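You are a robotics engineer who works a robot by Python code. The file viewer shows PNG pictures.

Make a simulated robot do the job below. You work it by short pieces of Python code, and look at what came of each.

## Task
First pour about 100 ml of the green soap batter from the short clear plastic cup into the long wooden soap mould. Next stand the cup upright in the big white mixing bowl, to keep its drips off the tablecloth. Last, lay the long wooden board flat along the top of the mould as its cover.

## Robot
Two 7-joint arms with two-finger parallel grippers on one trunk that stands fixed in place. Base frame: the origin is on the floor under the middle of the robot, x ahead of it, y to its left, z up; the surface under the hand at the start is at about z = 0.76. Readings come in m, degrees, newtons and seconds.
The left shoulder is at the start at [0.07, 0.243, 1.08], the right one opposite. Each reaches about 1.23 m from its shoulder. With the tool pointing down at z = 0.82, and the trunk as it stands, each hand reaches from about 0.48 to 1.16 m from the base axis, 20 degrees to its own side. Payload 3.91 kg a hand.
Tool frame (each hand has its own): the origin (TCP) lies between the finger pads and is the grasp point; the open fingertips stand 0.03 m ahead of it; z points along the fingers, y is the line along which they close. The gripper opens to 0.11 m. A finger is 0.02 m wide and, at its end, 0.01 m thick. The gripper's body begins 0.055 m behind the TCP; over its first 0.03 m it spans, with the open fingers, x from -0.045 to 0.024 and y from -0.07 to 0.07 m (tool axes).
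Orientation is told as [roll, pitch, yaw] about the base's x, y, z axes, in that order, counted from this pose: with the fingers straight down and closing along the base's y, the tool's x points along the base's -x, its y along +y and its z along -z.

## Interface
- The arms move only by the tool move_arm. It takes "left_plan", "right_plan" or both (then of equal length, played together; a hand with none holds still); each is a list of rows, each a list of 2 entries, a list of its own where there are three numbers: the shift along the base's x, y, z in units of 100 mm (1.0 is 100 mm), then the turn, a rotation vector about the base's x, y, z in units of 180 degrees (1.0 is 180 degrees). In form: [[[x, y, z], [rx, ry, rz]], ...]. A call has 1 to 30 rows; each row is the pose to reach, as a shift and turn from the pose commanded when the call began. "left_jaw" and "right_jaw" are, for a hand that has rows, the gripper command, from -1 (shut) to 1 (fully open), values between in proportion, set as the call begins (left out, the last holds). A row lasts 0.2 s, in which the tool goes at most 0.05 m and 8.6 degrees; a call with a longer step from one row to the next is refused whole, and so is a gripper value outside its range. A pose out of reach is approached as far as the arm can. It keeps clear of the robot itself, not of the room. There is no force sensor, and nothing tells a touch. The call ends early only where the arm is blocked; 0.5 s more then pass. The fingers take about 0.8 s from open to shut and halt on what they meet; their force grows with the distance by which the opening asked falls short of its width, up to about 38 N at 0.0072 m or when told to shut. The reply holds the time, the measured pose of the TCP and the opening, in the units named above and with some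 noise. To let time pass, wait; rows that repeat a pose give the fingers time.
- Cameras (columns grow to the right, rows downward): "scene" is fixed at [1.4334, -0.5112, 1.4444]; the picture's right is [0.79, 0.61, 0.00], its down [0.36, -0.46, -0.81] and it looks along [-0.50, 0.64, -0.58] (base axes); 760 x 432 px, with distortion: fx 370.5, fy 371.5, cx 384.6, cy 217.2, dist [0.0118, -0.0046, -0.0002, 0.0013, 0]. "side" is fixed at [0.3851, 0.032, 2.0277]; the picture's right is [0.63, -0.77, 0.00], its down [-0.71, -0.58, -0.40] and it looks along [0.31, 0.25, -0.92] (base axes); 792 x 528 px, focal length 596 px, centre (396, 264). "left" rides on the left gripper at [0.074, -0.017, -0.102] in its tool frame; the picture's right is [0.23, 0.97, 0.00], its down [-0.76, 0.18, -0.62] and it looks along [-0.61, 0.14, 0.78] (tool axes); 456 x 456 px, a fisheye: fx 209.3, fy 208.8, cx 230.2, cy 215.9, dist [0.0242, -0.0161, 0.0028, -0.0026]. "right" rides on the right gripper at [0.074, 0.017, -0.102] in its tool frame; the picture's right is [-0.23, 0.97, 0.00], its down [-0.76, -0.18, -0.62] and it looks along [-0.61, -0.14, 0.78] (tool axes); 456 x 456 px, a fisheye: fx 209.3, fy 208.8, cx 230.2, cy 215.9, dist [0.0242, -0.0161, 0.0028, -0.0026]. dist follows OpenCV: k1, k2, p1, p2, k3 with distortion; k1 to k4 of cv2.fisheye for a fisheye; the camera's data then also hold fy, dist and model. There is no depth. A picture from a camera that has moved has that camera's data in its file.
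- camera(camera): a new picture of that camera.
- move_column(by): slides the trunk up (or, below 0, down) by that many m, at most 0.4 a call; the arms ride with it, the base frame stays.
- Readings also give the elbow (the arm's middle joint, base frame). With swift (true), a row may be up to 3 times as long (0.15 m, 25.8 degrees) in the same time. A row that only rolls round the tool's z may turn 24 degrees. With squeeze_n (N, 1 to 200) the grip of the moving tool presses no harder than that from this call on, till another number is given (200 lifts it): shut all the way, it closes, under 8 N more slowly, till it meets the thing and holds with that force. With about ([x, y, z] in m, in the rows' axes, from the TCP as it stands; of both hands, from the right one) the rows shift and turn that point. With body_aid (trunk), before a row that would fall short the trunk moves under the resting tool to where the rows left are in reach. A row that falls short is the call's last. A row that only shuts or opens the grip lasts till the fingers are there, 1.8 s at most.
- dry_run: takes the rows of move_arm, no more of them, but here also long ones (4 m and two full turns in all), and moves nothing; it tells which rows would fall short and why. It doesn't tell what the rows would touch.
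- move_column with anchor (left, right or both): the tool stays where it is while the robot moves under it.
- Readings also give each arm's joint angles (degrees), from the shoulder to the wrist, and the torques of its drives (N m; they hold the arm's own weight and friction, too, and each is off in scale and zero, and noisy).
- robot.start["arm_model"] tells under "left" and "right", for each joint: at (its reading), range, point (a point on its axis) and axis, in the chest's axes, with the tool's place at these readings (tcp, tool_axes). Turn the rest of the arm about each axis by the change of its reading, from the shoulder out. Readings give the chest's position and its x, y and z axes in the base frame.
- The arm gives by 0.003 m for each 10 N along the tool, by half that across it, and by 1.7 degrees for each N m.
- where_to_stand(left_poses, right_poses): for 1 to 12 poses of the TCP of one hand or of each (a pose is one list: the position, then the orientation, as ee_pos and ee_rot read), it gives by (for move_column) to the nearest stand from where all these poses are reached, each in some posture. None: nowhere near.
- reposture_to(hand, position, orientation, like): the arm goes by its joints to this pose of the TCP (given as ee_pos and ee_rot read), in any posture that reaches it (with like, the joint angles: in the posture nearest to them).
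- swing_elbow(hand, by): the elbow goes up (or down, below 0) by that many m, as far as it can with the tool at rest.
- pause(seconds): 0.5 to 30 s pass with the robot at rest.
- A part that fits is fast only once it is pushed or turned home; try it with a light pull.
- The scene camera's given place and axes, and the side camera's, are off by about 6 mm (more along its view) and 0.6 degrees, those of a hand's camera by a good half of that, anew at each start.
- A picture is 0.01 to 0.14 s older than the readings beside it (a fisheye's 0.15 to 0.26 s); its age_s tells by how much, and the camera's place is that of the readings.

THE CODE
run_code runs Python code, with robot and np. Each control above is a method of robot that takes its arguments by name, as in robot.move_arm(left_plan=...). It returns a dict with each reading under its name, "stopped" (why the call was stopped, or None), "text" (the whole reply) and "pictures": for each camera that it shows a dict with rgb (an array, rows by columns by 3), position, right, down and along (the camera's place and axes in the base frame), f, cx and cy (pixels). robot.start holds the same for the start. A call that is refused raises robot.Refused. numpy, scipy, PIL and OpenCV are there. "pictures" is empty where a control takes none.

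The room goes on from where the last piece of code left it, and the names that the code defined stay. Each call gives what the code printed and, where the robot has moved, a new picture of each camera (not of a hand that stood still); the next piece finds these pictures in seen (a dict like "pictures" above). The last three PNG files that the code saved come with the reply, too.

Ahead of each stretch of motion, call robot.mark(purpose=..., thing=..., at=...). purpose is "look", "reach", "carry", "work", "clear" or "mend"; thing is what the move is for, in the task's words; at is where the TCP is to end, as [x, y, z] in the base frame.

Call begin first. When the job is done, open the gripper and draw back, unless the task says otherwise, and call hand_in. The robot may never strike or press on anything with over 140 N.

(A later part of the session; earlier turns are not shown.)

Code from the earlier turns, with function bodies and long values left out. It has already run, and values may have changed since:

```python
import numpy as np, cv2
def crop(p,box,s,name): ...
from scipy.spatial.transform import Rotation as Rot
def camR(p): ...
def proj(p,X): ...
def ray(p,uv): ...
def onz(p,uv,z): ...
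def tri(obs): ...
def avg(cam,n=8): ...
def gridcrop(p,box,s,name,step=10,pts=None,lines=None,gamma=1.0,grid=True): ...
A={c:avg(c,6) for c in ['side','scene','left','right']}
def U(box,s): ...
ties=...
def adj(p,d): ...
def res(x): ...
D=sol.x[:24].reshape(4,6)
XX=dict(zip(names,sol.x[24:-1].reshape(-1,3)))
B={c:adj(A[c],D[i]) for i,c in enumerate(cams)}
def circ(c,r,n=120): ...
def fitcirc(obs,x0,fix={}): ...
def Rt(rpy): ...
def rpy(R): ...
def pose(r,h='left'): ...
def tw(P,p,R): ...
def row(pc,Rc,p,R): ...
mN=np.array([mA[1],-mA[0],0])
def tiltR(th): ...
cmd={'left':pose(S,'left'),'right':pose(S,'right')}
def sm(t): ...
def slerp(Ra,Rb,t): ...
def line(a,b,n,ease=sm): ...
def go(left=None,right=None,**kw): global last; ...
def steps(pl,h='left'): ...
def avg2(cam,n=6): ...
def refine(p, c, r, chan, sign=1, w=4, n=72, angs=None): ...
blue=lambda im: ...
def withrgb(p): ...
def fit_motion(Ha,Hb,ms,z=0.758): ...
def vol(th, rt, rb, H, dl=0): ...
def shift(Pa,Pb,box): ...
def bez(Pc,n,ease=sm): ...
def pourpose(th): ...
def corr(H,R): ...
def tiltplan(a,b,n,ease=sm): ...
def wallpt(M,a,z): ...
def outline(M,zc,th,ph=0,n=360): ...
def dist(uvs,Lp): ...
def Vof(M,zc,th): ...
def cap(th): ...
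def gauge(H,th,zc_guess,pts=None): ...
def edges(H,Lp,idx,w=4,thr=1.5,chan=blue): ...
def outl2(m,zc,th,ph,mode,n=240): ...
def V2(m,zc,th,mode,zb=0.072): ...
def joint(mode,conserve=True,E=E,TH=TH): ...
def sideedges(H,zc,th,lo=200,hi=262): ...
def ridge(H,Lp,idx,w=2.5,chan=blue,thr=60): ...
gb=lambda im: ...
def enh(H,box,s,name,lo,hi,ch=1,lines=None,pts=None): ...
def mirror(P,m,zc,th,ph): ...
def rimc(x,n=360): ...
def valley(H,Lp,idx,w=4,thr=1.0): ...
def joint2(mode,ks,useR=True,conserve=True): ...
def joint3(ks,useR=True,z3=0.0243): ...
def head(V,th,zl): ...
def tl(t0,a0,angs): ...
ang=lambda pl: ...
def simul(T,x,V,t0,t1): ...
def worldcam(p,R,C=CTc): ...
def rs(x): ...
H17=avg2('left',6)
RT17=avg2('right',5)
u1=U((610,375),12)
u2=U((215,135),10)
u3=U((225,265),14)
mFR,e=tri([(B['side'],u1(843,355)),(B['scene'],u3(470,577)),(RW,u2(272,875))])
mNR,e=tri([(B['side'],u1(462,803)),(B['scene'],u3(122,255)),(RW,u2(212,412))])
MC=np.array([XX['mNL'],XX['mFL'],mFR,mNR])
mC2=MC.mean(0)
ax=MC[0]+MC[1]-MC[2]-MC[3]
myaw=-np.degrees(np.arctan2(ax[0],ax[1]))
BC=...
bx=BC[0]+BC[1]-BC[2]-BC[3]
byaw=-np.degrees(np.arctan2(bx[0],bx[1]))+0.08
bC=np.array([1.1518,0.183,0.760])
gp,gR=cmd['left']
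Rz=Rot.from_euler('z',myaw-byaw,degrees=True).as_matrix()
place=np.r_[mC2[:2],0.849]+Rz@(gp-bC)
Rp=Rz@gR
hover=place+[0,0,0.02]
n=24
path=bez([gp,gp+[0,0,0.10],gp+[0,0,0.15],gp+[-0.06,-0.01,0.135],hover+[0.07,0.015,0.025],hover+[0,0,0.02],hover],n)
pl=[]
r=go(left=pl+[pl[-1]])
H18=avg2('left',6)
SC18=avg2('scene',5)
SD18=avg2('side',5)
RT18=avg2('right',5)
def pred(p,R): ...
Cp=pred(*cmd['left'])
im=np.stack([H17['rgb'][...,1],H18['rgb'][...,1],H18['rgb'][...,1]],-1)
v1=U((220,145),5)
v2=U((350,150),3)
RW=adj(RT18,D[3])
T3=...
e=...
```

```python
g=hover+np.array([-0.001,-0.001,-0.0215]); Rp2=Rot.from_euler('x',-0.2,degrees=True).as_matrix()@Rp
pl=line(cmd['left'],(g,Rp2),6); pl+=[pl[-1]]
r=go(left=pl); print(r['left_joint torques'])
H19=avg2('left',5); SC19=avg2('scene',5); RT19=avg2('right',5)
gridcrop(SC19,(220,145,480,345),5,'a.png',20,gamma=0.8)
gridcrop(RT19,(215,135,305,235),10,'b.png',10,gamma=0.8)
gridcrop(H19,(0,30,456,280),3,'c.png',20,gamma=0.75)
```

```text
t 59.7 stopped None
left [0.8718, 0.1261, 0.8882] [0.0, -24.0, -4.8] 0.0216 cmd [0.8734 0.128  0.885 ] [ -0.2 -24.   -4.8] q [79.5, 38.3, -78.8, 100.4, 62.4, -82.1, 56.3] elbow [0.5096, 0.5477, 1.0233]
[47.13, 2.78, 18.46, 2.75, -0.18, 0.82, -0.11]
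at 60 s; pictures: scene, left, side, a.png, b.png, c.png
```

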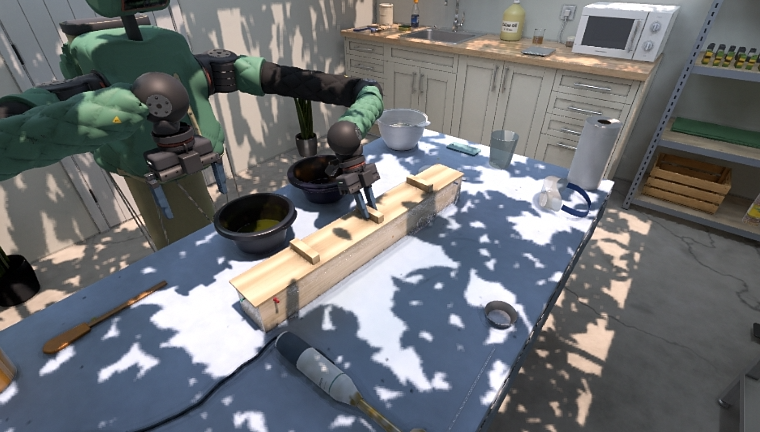

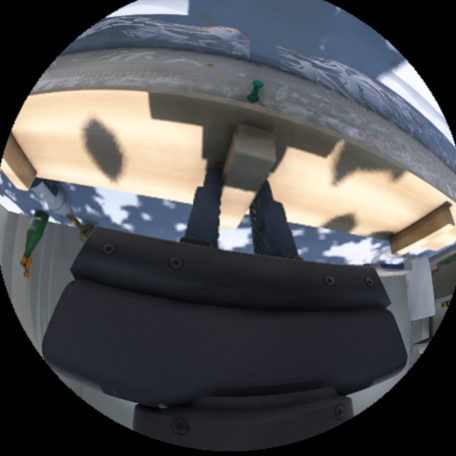

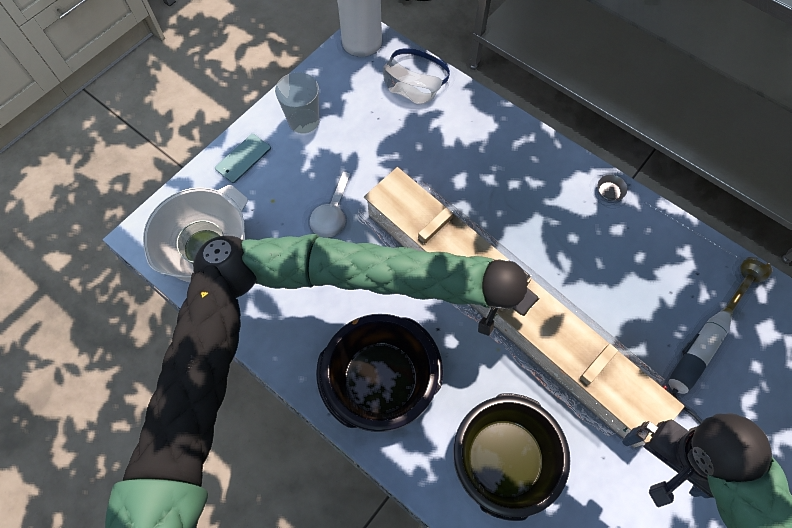

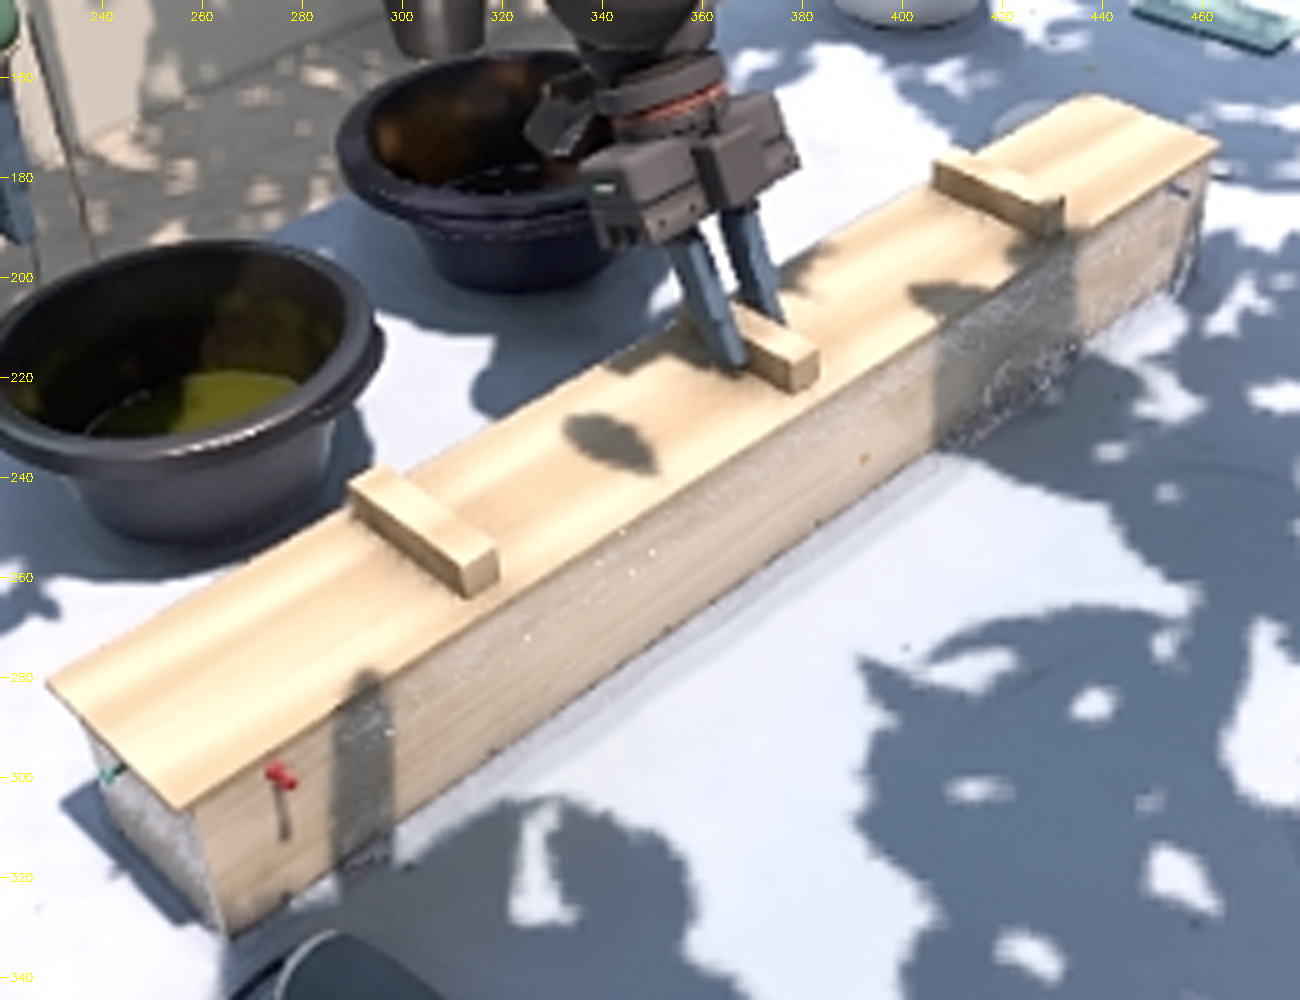

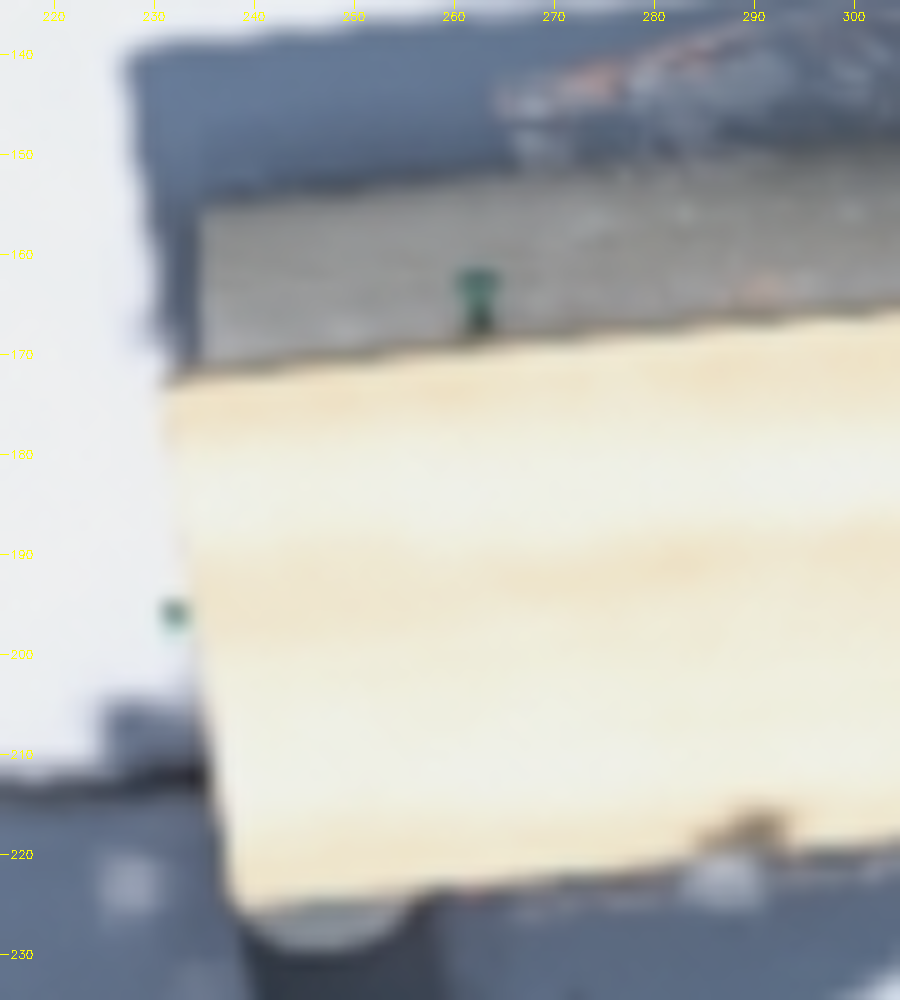

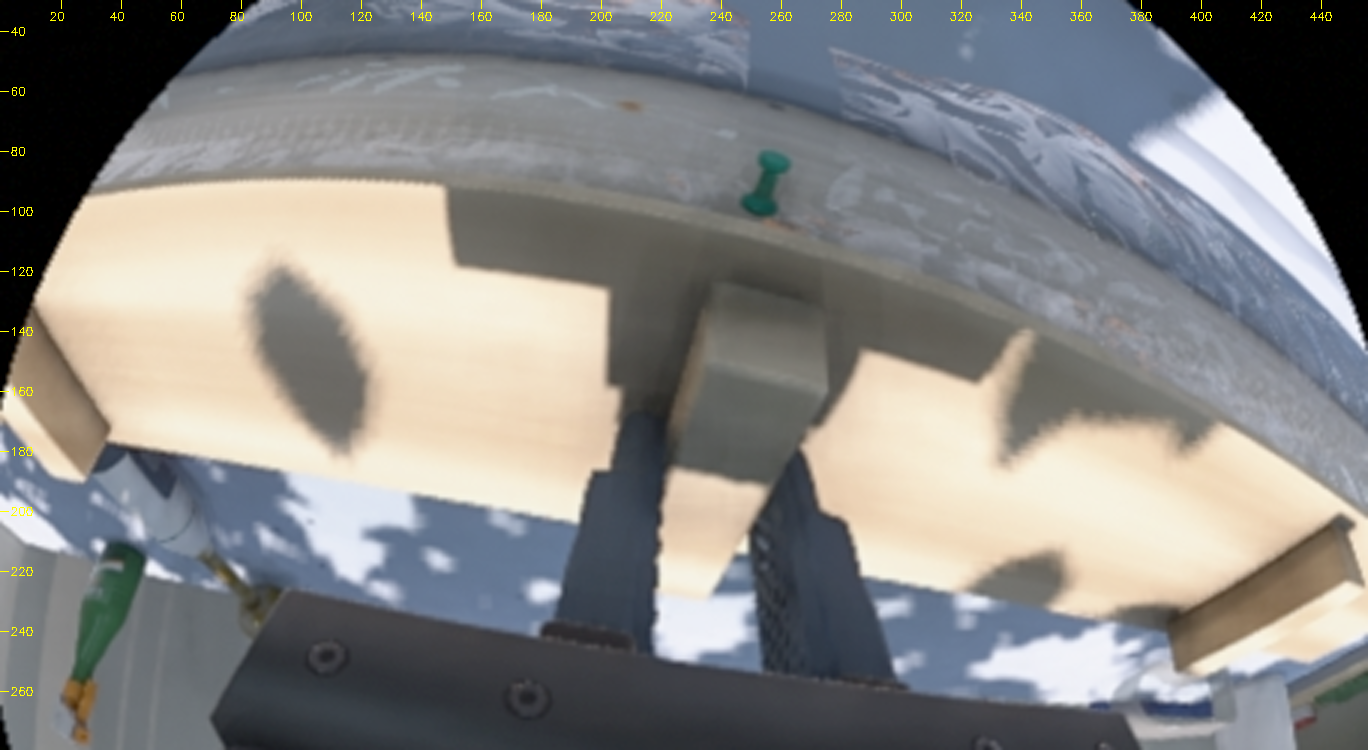

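```python
p,R=cmd['left']; end=p+np.array([-0.10,0.06,0.16])
robot.mark(purpose='clear',thing='long wooden board',at=[float(v) for v in end])
path=bez([p,p-R[:,2]*0.07,p-R[:,2]*0.11,end],11)
r=go(left=[(p,R)]*3+[(q,R) for q in path],left_jaw=1)
SC20=avg2('scene',6); SD20=avg2('side',6); H20=avg2('left',4)
gridcrop(SC20,(220,95,480,345),5,'a.png',20,gamma=0.8)
gridcrop(SD20,(120,130,710,470),2,'b.png',20,gamma=0.8)
im=np.stack([A['scene']['rgb'][...,1],SC20['rgb'][...,1],SC20['rgb'][...,1]],-1)
gridcrop({'rgb':im},(0,80,660,432),2,'c.png',40)
```

```text
t 63.5 stopped None
left [0.7729, 0.1859, 1.0464] [0.0, -24.0, -5.0] 0.1098 cmd [0.7734 0.188  1.045 ] [ -0.2 -24.   -4.8] q [86.4, 47.6, -70.9, 114.1, 73.1, -93.6, 58.0] elbow [0.4583, 0.6173, 1.0886]
at 64 s; pictures: scene, left, side, a.png, b.png, c.png
```

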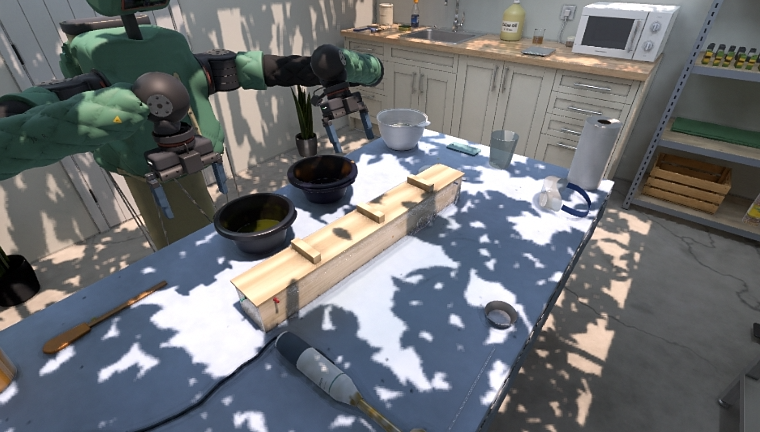

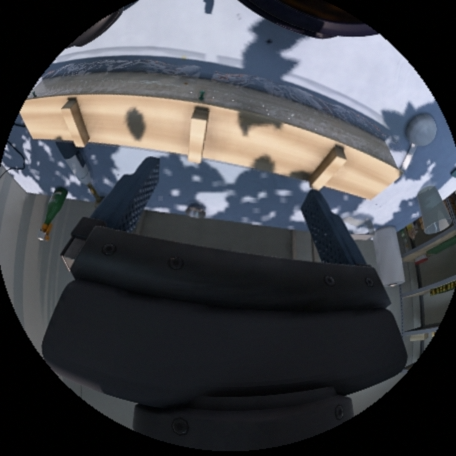

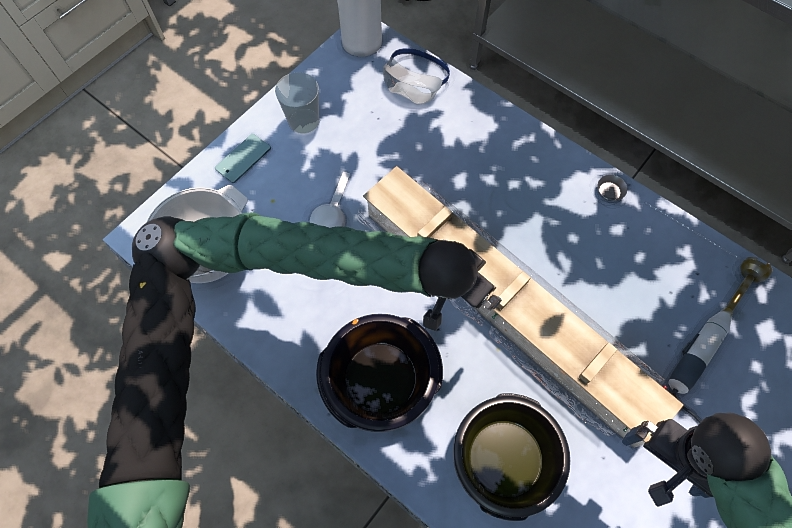

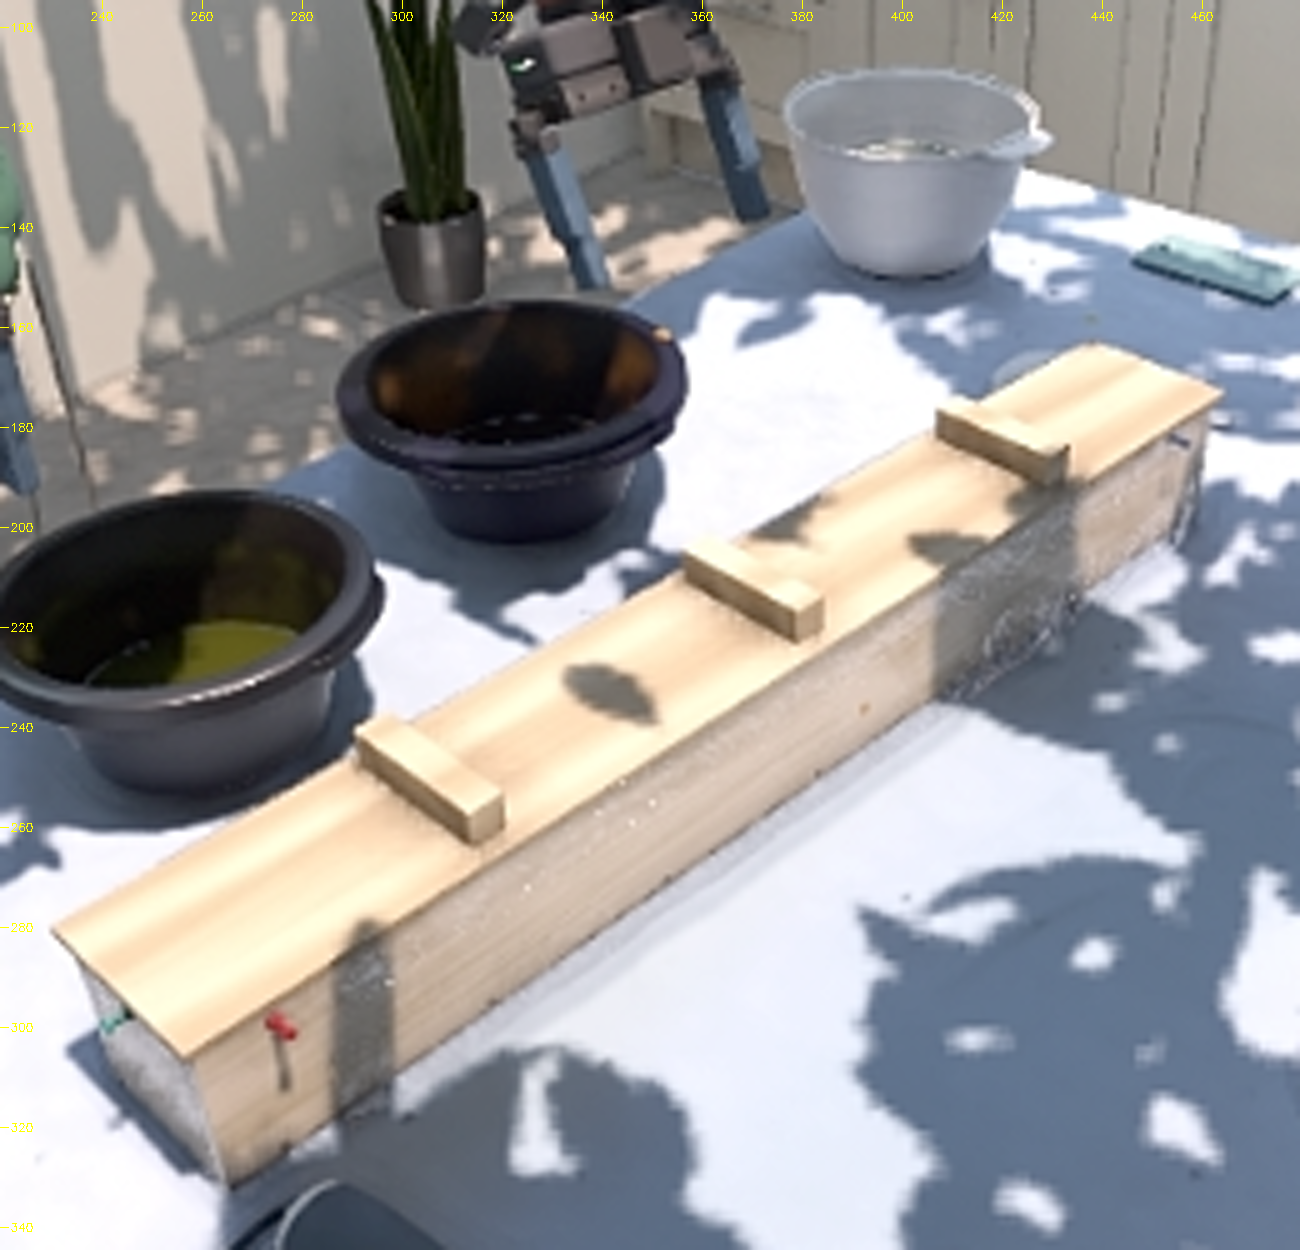

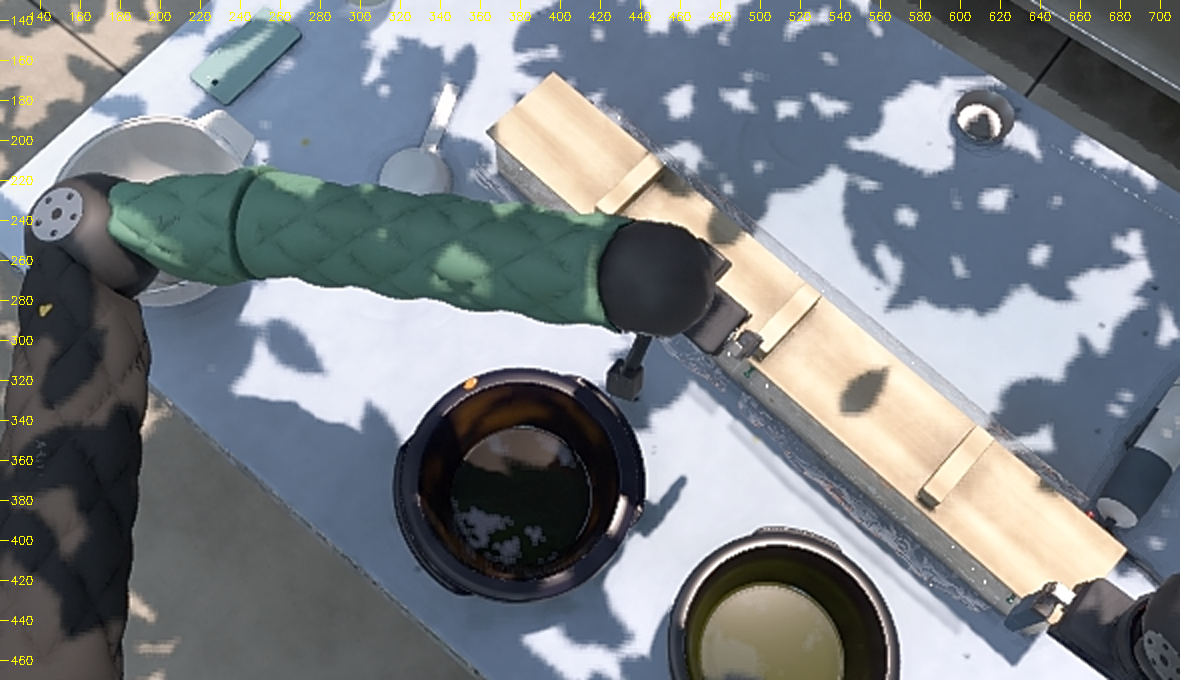

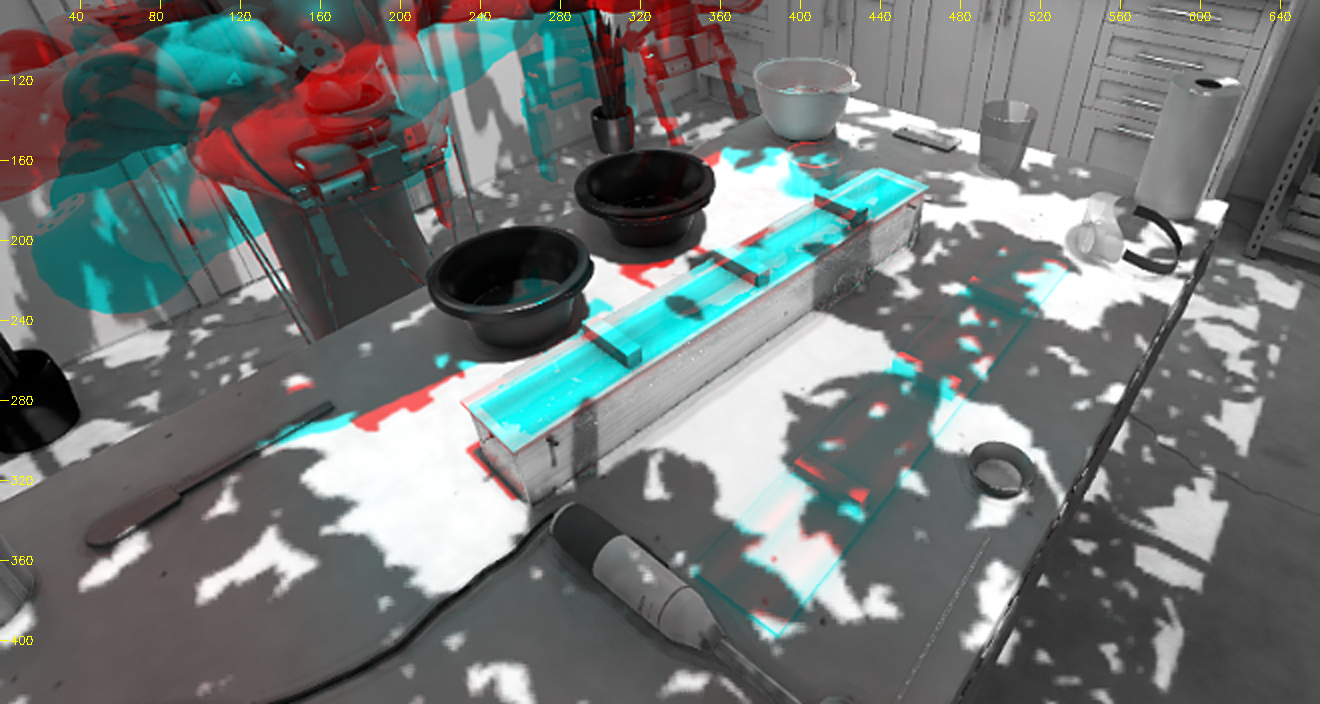

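```python
w1=U((220,95),5); w2=U((120,130),2)
ax_=np.array([np.sin(np.radians(-myaw)),np.cos(np.radians(-myaw)),0]); nn_=np.array([ax_[1],-ax_[0],0])
for nm,a,b in [('NL',(1097,342),(487,132)),('FL',(1224,394),(554,72)),('FR',(184,1057),(1127,551))]:
    X,e=tri([(B['scene'],w1(*a)),(B['side'],w2(*b))]); print(nm,'along',round((X-mC2)@ax_,4),'across',round((X-mC2)@nn_,4),'z',round(X[2],4))
X=onz(B['scene'],w1(51,930),0.851); print('NR',round((X-mC2)@ax_,4),round((X-mC2)@nn_,4))
print('mould',((MC-mC2)@ax_).round(4),((MC-mC2)@nn_).round(4))
```

```text
NL along 0.3922 across -0.052 z 0.8526
FL along 0.3906 across 0.0554 z 0.8535
FR along -0.3893 across 0.0523 z 0.8525
NR -0.3891 -0.0576
mould [ 0.3836  0.384  -0.3843 -0.3833] [-0.0486  0.0486  0.0503 -0.0503]
at 64 s; pictures: none, as the robot has not moved
```

Request:
hand_in()

```text
Handed in.
```

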